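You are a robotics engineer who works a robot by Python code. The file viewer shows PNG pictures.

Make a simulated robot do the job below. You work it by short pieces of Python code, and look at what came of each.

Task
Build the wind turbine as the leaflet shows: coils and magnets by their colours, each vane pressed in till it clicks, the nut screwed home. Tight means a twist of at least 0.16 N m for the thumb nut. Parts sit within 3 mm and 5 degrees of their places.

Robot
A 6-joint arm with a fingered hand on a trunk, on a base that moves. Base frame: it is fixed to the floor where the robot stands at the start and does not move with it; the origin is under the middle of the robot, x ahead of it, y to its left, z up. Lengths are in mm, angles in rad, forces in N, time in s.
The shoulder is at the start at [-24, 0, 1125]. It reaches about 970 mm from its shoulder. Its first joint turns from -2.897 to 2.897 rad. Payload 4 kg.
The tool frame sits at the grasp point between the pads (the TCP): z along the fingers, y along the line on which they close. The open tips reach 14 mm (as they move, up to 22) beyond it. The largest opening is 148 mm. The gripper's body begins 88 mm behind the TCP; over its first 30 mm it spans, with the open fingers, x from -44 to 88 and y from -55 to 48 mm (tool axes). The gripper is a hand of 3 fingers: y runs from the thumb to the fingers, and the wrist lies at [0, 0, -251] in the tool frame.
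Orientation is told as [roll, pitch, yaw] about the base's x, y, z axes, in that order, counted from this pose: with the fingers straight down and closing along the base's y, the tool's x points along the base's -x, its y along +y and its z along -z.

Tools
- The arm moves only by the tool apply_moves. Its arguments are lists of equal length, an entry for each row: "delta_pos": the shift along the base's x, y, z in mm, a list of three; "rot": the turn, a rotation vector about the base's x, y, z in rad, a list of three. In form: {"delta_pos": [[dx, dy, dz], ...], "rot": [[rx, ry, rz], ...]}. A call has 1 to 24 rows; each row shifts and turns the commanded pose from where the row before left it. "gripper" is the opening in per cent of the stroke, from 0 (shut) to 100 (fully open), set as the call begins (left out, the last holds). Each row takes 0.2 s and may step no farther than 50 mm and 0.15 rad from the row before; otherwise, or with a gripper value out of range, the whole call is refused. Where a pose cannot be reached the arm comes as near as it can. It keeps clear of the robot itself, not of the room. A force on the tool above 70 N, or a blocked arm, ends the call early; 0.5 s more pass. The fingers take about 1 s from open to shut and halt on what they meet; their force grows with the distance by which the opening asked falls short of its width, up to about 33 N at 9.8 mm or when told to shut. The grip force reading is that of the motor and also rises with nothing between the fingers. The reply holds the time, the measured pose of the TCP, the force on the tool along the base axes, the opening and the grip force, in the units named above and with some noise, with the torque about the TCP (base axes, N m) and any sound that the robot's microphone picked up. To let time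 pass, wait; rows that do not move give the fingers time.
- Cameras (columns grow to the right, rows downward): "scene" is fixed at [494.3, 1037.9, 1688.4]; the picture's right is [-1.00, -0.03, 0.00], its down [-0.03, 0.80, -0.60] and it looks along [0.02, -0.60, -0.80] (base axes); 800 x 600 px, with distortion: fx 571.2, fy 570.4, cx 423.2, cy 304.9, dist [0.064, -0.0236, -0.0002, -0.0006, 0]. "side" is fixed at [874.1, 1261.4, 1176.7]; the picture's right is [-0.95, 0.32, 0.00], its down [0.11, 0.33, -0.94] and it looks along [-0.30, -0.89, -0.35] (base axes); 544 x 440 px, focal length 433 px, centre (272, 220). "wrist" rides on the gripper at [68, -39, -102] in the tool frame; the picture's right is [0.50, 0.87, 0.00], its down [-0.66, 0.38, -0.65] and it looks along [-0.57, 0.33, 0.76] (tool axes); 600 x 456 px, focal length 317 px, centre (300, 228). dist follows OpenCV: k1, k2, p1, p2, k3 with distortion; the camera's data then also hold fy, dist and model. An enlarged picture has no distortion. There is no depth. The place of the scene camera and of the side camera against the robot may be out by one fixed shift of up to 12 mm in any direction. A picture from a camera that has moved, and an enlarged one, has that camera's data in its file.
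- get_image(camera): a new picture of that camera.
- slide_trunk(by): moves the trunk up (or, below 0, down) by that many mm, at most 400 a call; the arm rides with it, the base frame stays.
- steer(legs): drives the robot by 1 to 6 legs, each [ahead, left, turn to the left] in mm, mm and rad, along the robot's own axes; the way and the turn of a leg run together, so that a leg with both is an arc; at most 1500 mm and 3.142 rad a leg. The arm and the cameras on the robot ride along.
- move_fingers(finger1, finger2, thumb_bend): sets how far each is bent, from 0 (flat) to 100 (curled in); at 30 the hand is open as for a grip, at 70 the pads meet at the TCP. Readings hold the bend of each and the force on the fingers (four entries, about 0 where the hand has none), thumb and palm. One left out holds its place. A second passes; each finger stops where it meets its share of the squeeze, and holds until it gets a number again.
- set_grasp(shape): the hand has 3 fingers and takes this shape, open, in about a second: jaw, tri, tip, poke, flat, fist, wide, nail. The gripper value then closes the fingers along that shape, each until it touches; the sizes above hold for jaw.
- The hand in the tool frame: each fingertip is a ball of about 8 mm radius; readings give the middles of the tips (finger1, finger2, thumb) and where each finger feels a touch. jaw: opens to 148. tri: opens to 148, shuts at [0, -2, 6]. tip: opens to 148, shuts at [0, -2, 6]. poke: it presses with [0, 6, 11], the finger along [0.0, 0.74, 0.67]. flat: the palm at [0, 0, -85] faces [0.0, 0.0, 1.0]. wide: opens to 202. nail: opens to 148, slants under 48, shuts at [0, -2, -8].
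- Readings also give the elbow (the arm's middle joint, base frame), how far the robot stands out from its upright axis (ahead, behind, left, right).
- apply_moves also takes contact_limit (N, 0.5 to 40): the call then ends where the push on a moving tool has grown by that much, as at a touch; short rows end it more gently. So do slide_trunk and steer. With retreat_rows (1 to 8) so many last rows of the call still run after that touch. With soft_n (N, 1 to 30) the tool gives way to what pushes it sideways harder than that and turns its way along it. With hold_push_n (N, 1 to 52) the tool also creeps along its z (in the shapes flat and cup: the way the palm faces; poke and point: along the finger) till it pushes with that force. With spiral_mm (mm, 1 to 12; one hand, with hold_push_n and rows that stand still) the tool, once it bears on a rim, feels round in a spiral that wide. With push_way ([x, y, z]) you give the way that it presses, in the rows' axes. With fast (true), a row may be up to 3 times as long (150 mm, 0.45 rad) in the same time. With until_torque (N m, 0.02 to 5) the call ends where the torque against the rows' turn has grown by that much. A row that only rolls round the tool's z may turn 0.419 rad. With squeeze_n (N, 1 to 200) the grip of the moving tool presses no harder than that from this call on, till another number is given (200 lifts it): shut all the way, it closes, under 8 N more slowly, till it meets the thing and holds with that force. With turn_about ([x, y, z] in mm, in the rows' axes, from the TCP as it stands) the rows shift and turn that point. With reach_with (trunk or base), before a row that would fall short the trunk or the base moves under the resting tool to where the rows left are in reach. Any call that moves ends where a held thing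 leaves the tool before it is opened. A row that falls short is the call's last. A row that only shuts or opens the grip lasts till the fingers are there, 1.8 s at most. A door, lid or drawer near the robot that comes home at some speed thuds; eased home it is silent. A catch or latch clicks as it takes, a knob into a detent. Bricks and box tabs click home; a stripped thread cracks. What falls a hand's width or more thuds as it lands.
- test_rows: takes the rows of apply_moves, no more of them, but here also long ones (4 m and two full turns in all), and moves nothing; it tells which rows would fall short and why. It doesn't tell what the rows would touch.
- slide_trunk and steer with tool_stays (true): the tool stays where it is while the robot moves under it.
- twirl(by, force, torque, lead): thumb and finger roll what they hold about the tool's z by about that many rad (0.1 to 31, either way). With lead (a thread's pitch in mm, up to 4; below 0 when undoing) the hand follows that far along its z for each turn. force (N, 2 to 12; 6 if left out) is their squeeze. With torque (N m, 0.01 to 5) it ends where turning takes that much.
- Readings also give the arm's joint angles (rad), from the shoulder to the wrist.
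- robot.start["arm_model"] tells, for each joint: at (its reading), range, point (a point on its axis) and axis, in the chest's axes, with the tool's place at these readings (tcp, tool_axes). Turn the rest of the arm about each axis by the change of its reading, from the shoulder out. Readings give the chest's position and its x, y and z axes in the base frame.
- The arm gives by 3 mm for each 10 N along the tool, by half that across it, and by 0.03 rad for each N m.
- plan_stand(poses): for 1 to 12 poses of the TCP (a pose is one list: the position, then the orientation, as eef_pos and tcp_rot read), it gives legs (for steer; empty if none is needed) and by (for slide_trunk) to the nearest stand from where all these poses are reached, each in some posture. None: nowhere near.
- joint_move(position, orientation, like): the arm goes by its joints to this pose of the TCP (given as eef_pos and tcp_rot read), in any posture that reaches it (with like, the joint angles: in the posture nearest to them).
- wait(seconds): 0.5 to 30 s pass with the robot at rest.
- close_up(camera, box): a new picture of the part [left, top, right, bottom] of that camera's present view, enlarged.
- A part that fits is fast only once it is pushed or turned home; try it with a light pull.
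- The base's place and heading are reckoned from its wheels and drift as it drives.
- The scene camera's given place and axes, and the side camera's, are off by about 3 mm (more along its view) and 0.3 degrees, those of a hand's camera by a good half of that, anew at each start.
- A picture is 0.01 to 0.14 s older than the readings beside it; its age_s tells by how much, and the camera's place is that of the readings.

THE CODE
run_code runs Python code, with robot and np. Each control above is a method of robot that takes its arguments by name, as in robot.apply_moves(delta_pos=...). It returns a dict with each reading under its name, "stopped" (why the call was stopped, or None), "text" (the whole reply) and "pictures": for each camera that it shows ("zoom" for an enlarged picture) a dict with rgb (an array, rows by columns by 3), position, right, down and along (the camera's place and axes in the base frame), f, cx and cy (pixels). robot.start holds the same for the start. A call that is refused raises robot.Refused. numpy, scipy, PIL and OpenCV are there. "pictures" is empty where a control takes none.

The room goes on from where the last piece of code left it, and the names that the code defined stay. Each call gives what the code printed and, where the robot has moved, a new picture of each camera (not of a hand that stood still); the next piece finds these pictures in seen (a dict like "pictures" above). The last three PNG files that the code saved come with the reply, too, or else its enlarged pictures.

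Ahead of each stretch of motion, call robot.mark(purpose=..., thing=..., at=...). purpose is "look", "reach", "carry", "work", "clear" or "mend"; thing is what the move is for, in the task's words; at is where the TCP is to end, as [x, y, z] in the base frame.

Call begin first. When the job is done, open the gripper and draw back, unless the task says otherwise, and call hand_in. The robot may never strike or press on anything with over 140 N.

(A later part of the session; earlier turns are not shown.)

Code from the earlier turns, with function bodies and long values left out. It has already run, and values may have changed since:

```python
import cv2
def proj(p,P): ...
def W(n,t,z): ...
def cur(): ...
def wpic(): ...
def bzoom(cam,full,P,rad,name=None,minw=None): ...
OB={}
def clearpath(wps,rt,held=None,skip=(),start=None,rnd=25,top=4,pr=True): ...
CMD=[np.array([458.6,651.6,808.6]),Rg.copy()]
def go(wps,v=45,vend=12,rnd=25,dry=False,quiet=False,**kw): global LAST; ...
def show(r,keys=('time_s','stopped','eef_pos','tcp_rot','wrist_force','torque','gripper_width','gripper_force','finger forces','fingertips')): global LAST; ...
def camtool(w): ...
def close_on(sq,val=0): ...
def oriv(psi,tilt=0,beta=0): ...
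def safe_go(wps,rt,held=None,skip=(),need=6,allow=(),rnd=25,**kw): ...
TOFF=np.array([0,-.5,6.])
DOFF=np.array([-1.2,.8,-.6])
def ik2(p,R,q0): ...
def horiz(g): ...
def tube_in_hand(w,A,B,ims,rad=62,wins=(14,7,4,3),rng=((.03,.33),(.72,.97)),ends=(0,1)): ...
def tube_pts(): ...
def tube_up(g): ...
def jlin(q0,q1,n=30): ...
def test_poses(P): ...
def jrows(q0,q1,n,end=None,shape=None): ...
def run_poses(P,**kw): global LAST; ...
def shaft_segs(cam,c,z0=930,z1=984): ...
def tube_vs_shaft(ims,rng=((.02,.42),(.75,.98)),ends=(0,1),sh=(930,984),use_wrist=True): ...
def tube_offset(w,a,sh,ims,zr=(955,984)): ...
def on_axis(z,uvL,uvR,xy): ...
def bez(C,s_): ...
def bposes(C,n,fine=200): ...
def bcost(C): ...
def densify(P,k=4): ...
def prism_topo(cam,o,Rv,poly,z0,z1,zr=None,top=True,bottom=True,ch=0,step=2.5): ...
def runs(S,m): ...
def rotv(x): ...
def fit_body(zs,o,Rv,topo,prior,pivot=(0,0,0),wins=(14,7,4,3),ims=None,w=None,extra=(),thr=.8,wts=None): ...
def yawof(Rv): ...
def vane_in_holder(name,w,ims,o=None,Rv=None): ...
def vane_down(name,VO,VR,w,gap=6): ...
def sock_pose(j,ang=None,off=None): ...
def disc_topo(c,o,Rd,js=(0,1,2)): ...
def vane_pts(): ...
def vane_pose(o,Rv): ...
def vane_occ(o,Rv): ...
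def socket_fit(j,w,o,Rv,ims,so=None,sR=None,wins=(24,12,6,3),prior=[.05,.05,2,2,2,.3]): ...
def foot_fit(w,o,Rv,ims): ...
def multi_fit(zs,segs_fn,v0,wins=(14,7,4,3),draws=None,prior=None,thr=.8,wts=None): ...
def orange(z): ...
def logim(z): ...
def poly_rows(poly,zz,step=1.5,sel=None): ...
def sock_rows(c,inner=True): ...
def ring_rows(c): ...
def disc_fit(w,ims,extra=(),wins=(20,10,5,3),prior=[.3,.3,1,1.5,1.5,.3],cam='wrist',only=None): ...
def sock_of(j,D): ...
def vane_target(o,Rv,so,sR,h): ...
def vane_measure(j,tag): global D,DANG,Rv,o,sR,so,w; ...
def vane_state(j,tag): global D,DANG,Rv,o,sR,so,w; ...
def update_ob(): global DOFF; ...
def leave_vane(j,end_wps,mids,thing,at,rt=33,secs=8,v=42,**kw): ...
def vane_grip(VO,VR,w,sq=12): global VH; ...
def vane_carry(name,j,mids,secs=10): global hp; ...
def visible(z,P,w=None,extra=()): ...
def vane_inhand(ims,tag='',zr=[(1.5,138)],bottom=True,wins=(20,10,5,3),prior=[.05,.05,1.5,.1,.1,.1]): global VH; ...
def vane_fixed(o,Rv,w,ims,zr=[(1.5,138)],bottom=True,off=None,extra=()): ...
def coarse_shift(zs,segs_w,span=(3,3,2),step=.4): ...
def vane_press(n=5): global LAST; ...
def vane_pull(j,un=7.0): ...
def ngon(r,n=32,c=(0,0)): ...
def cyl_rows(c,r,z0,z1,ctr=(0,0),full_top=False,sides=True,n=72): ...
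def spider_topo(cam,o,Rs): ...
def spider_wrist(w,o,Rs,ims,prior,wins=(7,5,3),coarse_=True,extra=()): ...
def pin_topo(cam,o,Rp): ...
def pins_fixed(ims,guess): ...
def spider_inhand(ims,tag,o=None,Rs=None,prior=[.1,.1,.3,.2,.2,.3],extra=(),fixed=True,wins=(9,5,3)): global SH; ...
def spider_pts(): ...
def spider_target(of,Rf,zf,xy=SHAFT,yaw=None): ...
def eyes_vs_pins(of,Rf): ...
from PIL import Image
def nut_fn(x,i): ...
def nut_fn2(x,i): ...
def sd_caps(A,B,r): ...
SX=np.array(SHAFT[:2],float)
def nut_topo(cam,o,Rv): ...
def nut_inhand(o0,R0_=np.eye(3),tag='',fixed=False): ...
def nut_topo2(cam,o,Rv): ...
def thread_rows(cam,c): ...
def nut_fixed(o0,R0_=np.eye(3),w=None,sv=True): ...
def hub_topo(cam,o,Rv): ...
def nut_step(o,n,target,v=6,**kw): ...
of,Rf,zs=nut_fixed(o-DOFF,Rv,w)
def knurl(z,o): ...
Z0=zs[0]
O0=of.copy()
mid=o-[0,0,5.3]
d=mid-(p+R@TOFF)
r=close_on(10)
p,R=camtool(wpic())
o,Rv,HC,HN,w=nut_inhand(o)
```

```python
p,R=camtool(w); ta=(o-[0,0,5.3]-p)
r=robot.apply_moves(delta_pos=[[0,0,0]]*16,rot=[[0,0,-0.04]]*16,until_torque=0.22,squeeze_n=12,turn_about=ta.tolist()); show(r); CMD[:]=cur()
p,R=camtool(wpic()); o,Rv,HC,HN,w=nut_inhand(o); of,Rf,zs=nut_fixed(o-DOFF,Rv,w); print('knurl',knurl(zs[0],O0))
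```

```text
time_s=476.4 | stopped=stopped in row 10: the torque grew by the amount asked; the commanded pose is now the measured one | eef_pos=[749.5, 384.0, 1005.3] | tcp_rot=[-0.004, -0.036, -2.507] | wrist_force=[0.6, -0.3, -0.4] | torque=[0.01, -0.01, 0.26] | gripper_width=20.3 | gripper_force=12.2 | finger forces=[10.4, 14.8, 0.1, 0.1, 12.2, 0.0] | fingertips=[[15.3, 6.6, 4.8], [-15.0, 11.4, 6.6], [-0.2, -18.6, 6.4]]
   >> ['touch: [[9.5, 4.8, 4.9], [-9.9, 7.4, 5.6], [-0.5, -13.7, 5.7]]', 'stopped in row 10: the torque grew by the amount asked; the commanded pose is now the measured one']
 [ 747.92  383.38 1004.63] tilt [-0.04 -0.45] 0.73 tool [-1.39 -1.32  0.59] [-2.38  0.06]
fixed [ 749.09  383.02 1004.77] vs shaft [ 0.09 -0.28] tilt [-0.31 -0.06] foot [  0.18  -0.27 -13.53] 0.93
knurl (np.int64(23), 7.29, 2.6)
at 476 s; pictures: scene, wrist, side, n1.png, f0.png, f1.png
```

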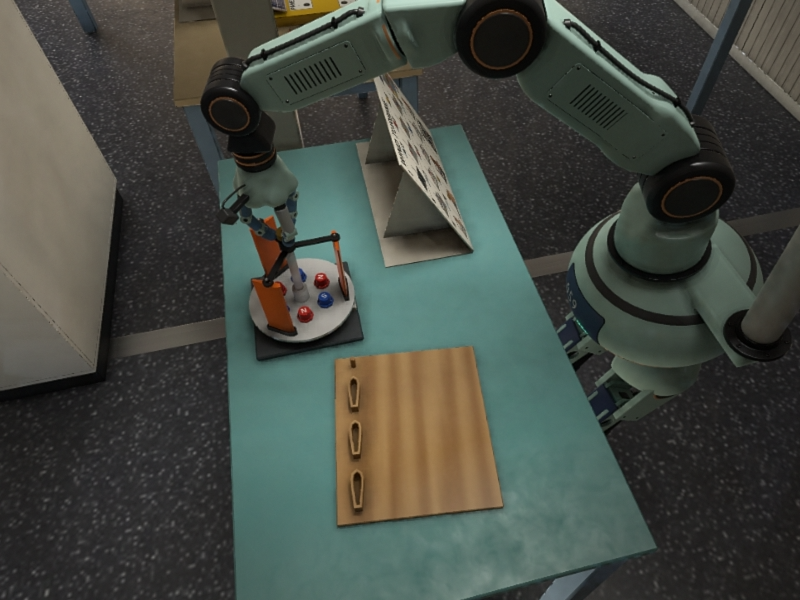

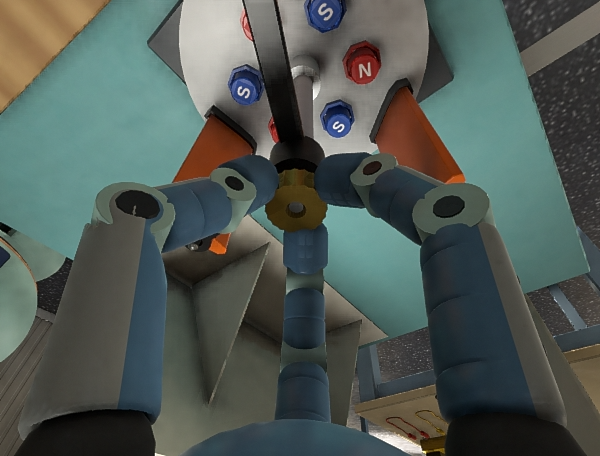

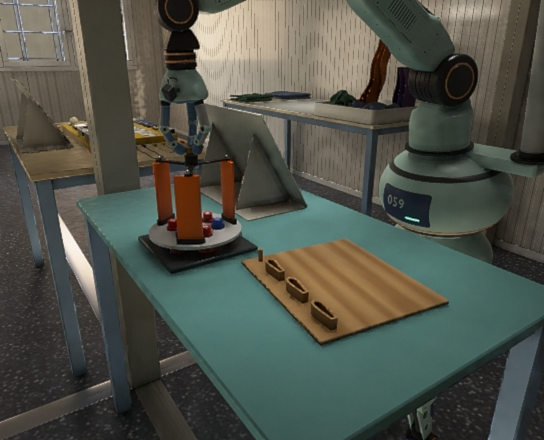

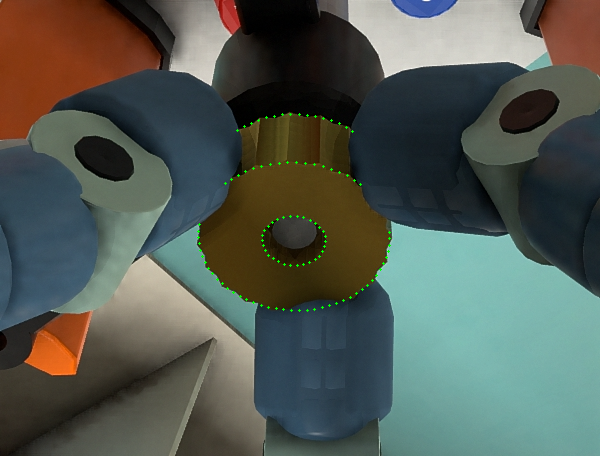

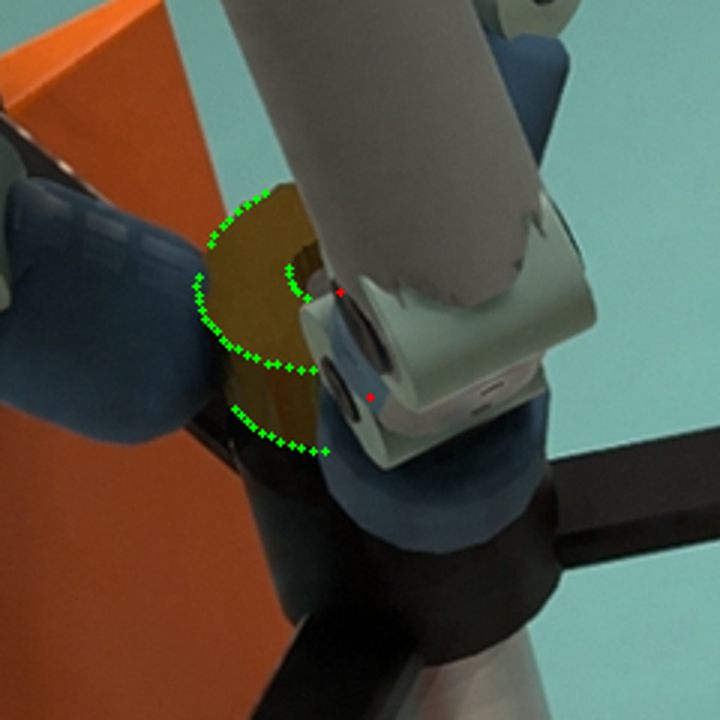

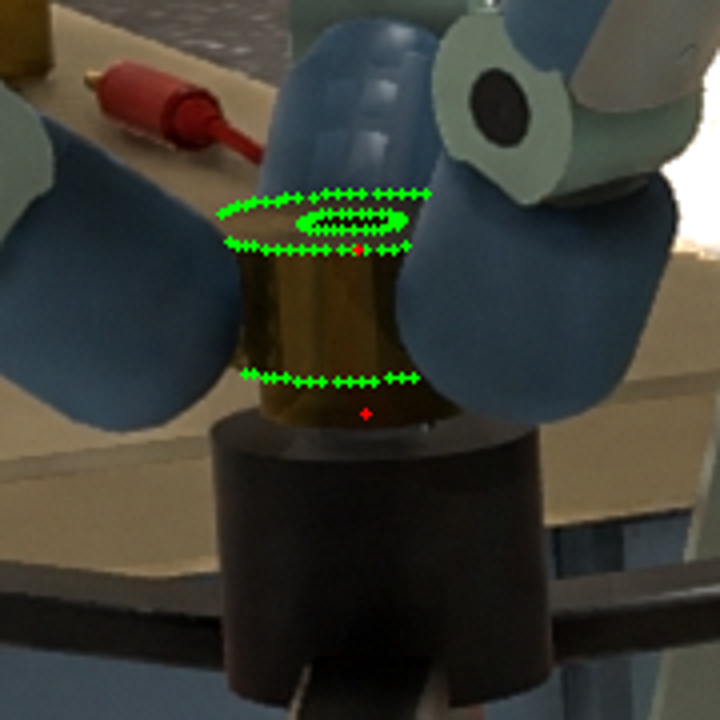

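```python
OB['nut']=sd_caps([*SX,997],[*SX,999],13)
p,R=camtool(wpic()); Qe=oriv(-135)
wps=[(p+[0,0,75],R),(W(735,255,1140),Qe)]
clearpath(wps,32,skip=['tube'],start=(p,R),rnd=35,top=4); e=p-CMD[0]; assert go([(np.array(q)-e,Q) for q,Q in wps],rnd=35,dry=True)
robot.mark(purpose='clear',thing='thumb nut',at=np.array(wps[-1][0]).tolist())
r=robot.apply_moves(delta_pos=[[0,0,0]],rot=[[0,0,0]],gripper=33); show(r)
assert max(r['finger forces'])<1
r=safe_go(wps,32,skip=['tube'],rnd=35,need=4)
sc=robot.get_image(camera='scene')['pictures']['scene']; sd=robot.get_image(camera='side')['pictures']['side']
P=np.r_[SX,890]
Image.fromarray(bzoom('scene',sc,P,150)['rgb']).save('n1.png'); Image.fromarray(bzoom('side',sd,P,150)['rgb']).save('n2.png')
```

```text
clear [('nut', (9.9, 'th', [825, 171, 1005])), ('shaft', (17.4, 'f2', [825, 171, 1005])), ('sarm2', (24.7, 'f1', [825, 171, 1005])), ('sarm0', (25.2, 'th', [825, 171, 1005]))] reach 581 654
8 rows: every row is in reach
time_s=477.8 | stopped=None | eef_pos=[749.1, 383.9, 1005.5] | tcp_rot=[-0.006, -0.037, -2.512] | wrist_force=[0.3, -0.4, 0.5] | torque=[0.04, 0.0, 0.0] | gripper_width=48.9 | gripper_force=0.0 | finger forces=[0.0, 0.0, 0.0, 0.0, 0.0, 0.1] | fingertips=[[28.3, 16.3, 6.4], [-27.9, 16.2, 5.9], [0.3, -32.6, 6.4]]
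   >> ['mean force: [0.57, -0.22, 0.17]']
clear [('nut', (9.2, 'th', [825, 170, 1005])), ('shaft', (17.4, 'f2', [825, 170, 1005])), ('sarm0', (24.3, 'th', [825, 170, 1005])), ('sarm2', (24.4, 'f1', [825, 170, 1005])), ('sarm1', (26.4, 'f2', [825, 170, 1005])), ('spin2', (52.0, 'f1', [825, 170, 1005]))] reach 581 655
time_s=479.7 | stopped=None | eef_pos=[638.1, 439.3, 1140.6] | tcp_rot=[0.0, 0.006, -2.358] | wrist_force=[-0.1, -0.2, -0.2] | torque=[-0.01, -0.02, 0.02] | gripper_width=48.9 | gripper_force=0.1 | finger forces=[0.0, 0.1, 0.1, 0.0, 0.1, 0.1] | fingertips=[[28.3, 16.3, 6.4], [-27.9, 16.2, 5.9], [0.3, -32.6, 6.4]]
   err [-2.09 -2.36 -0.01] [ 0.24 -0.24 -0.1 ]
at 480 s; pictures: scene, wrist, side, n1.png, n2.png
```

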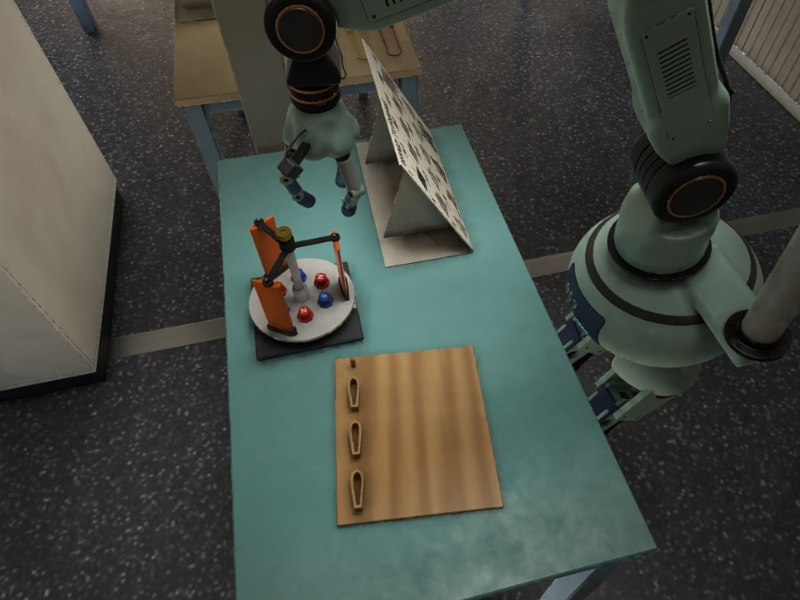

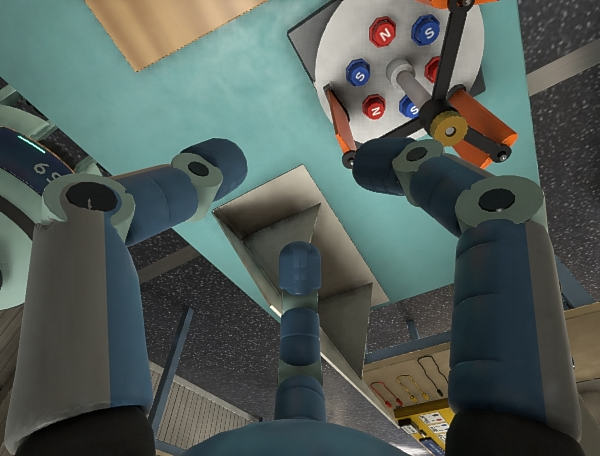

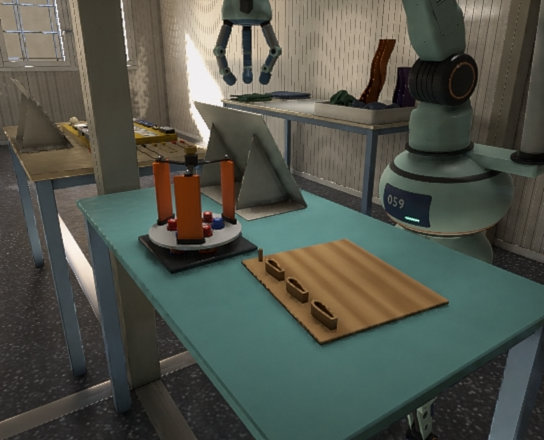

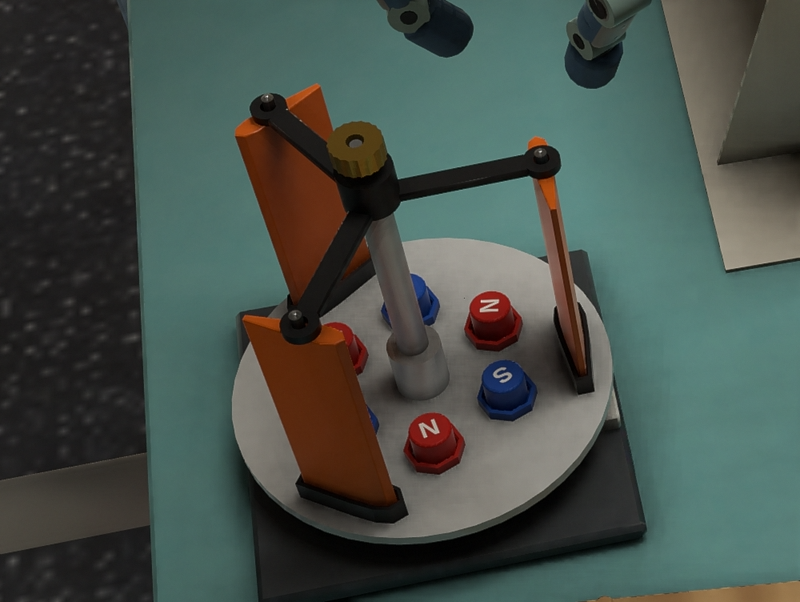

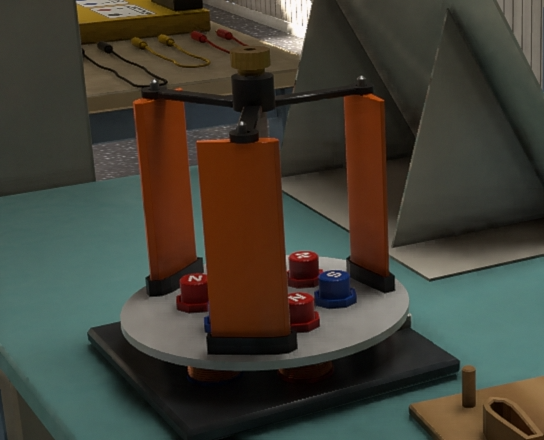

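```python
w=wpic(); of,Rf,zs=nut_fixed(of,np.eye(3),w); print('knurl',knurl(zs[0],O0))
a=robot.start['pictures']['scene']['rgb']; b=robot.get_image(camera='scene')['pictures']['scene']['rgb']
Image.fromarray(np.hstack([a[:,150:700],b[:,150:700]])).save('cmp.png')
```

```text
fixed [ 749.2   382.91 1004.78] vs shaft [ 0.2  -0.39] tilt [-0.16  0.15] foot [  0.24  -0.43 -13.52] 0.89
knurl (np.int64(20), -1.39, 3.7)
at 480 s; pictures: f0.png, f1.png, cmp.png
```

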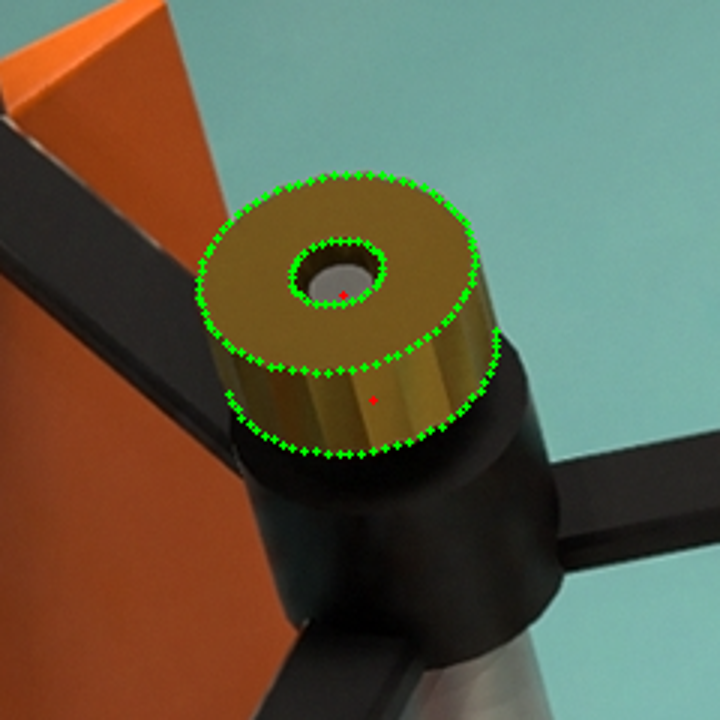

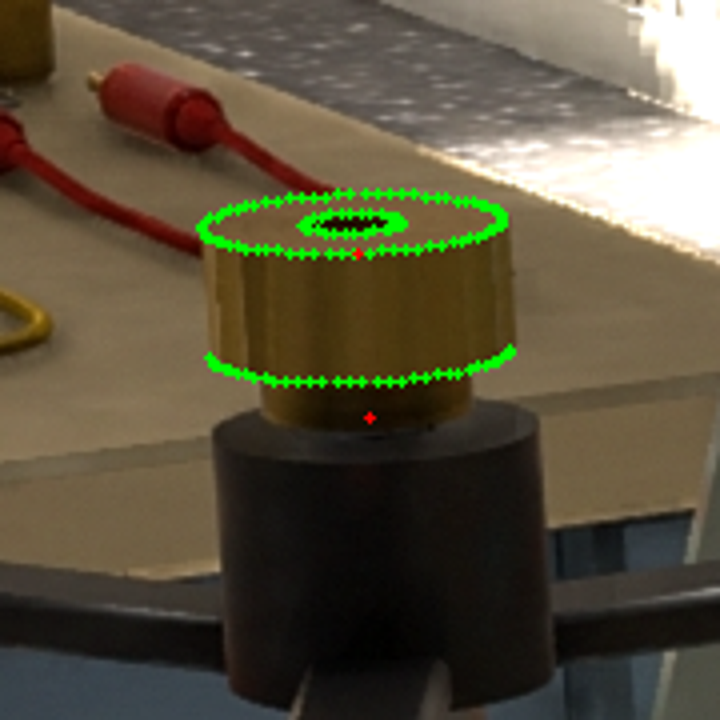

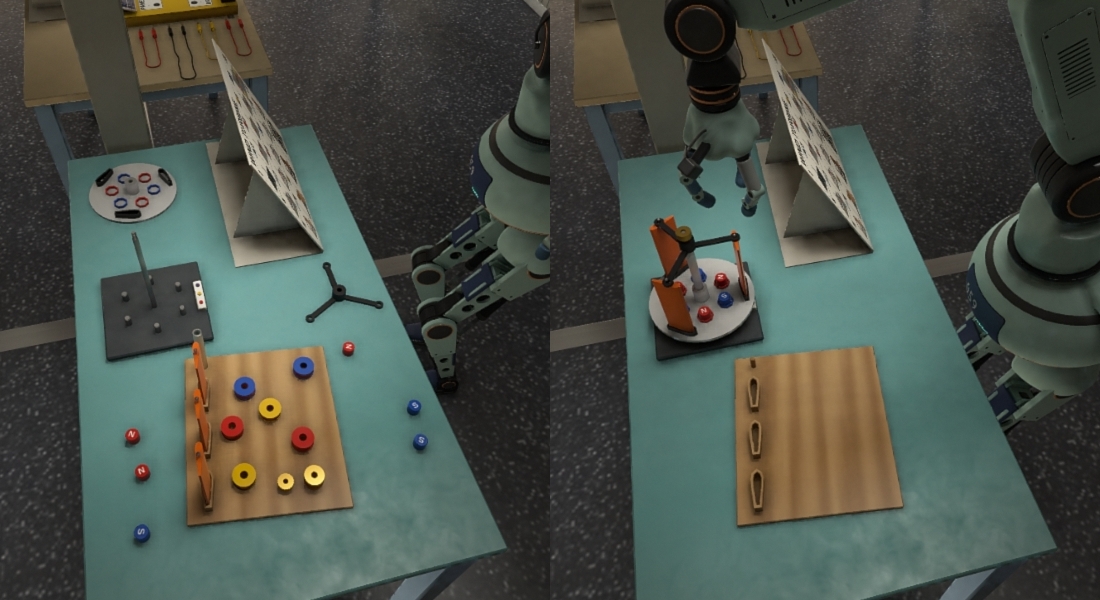

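Request:
hand_in()

```text
Handed in.
```

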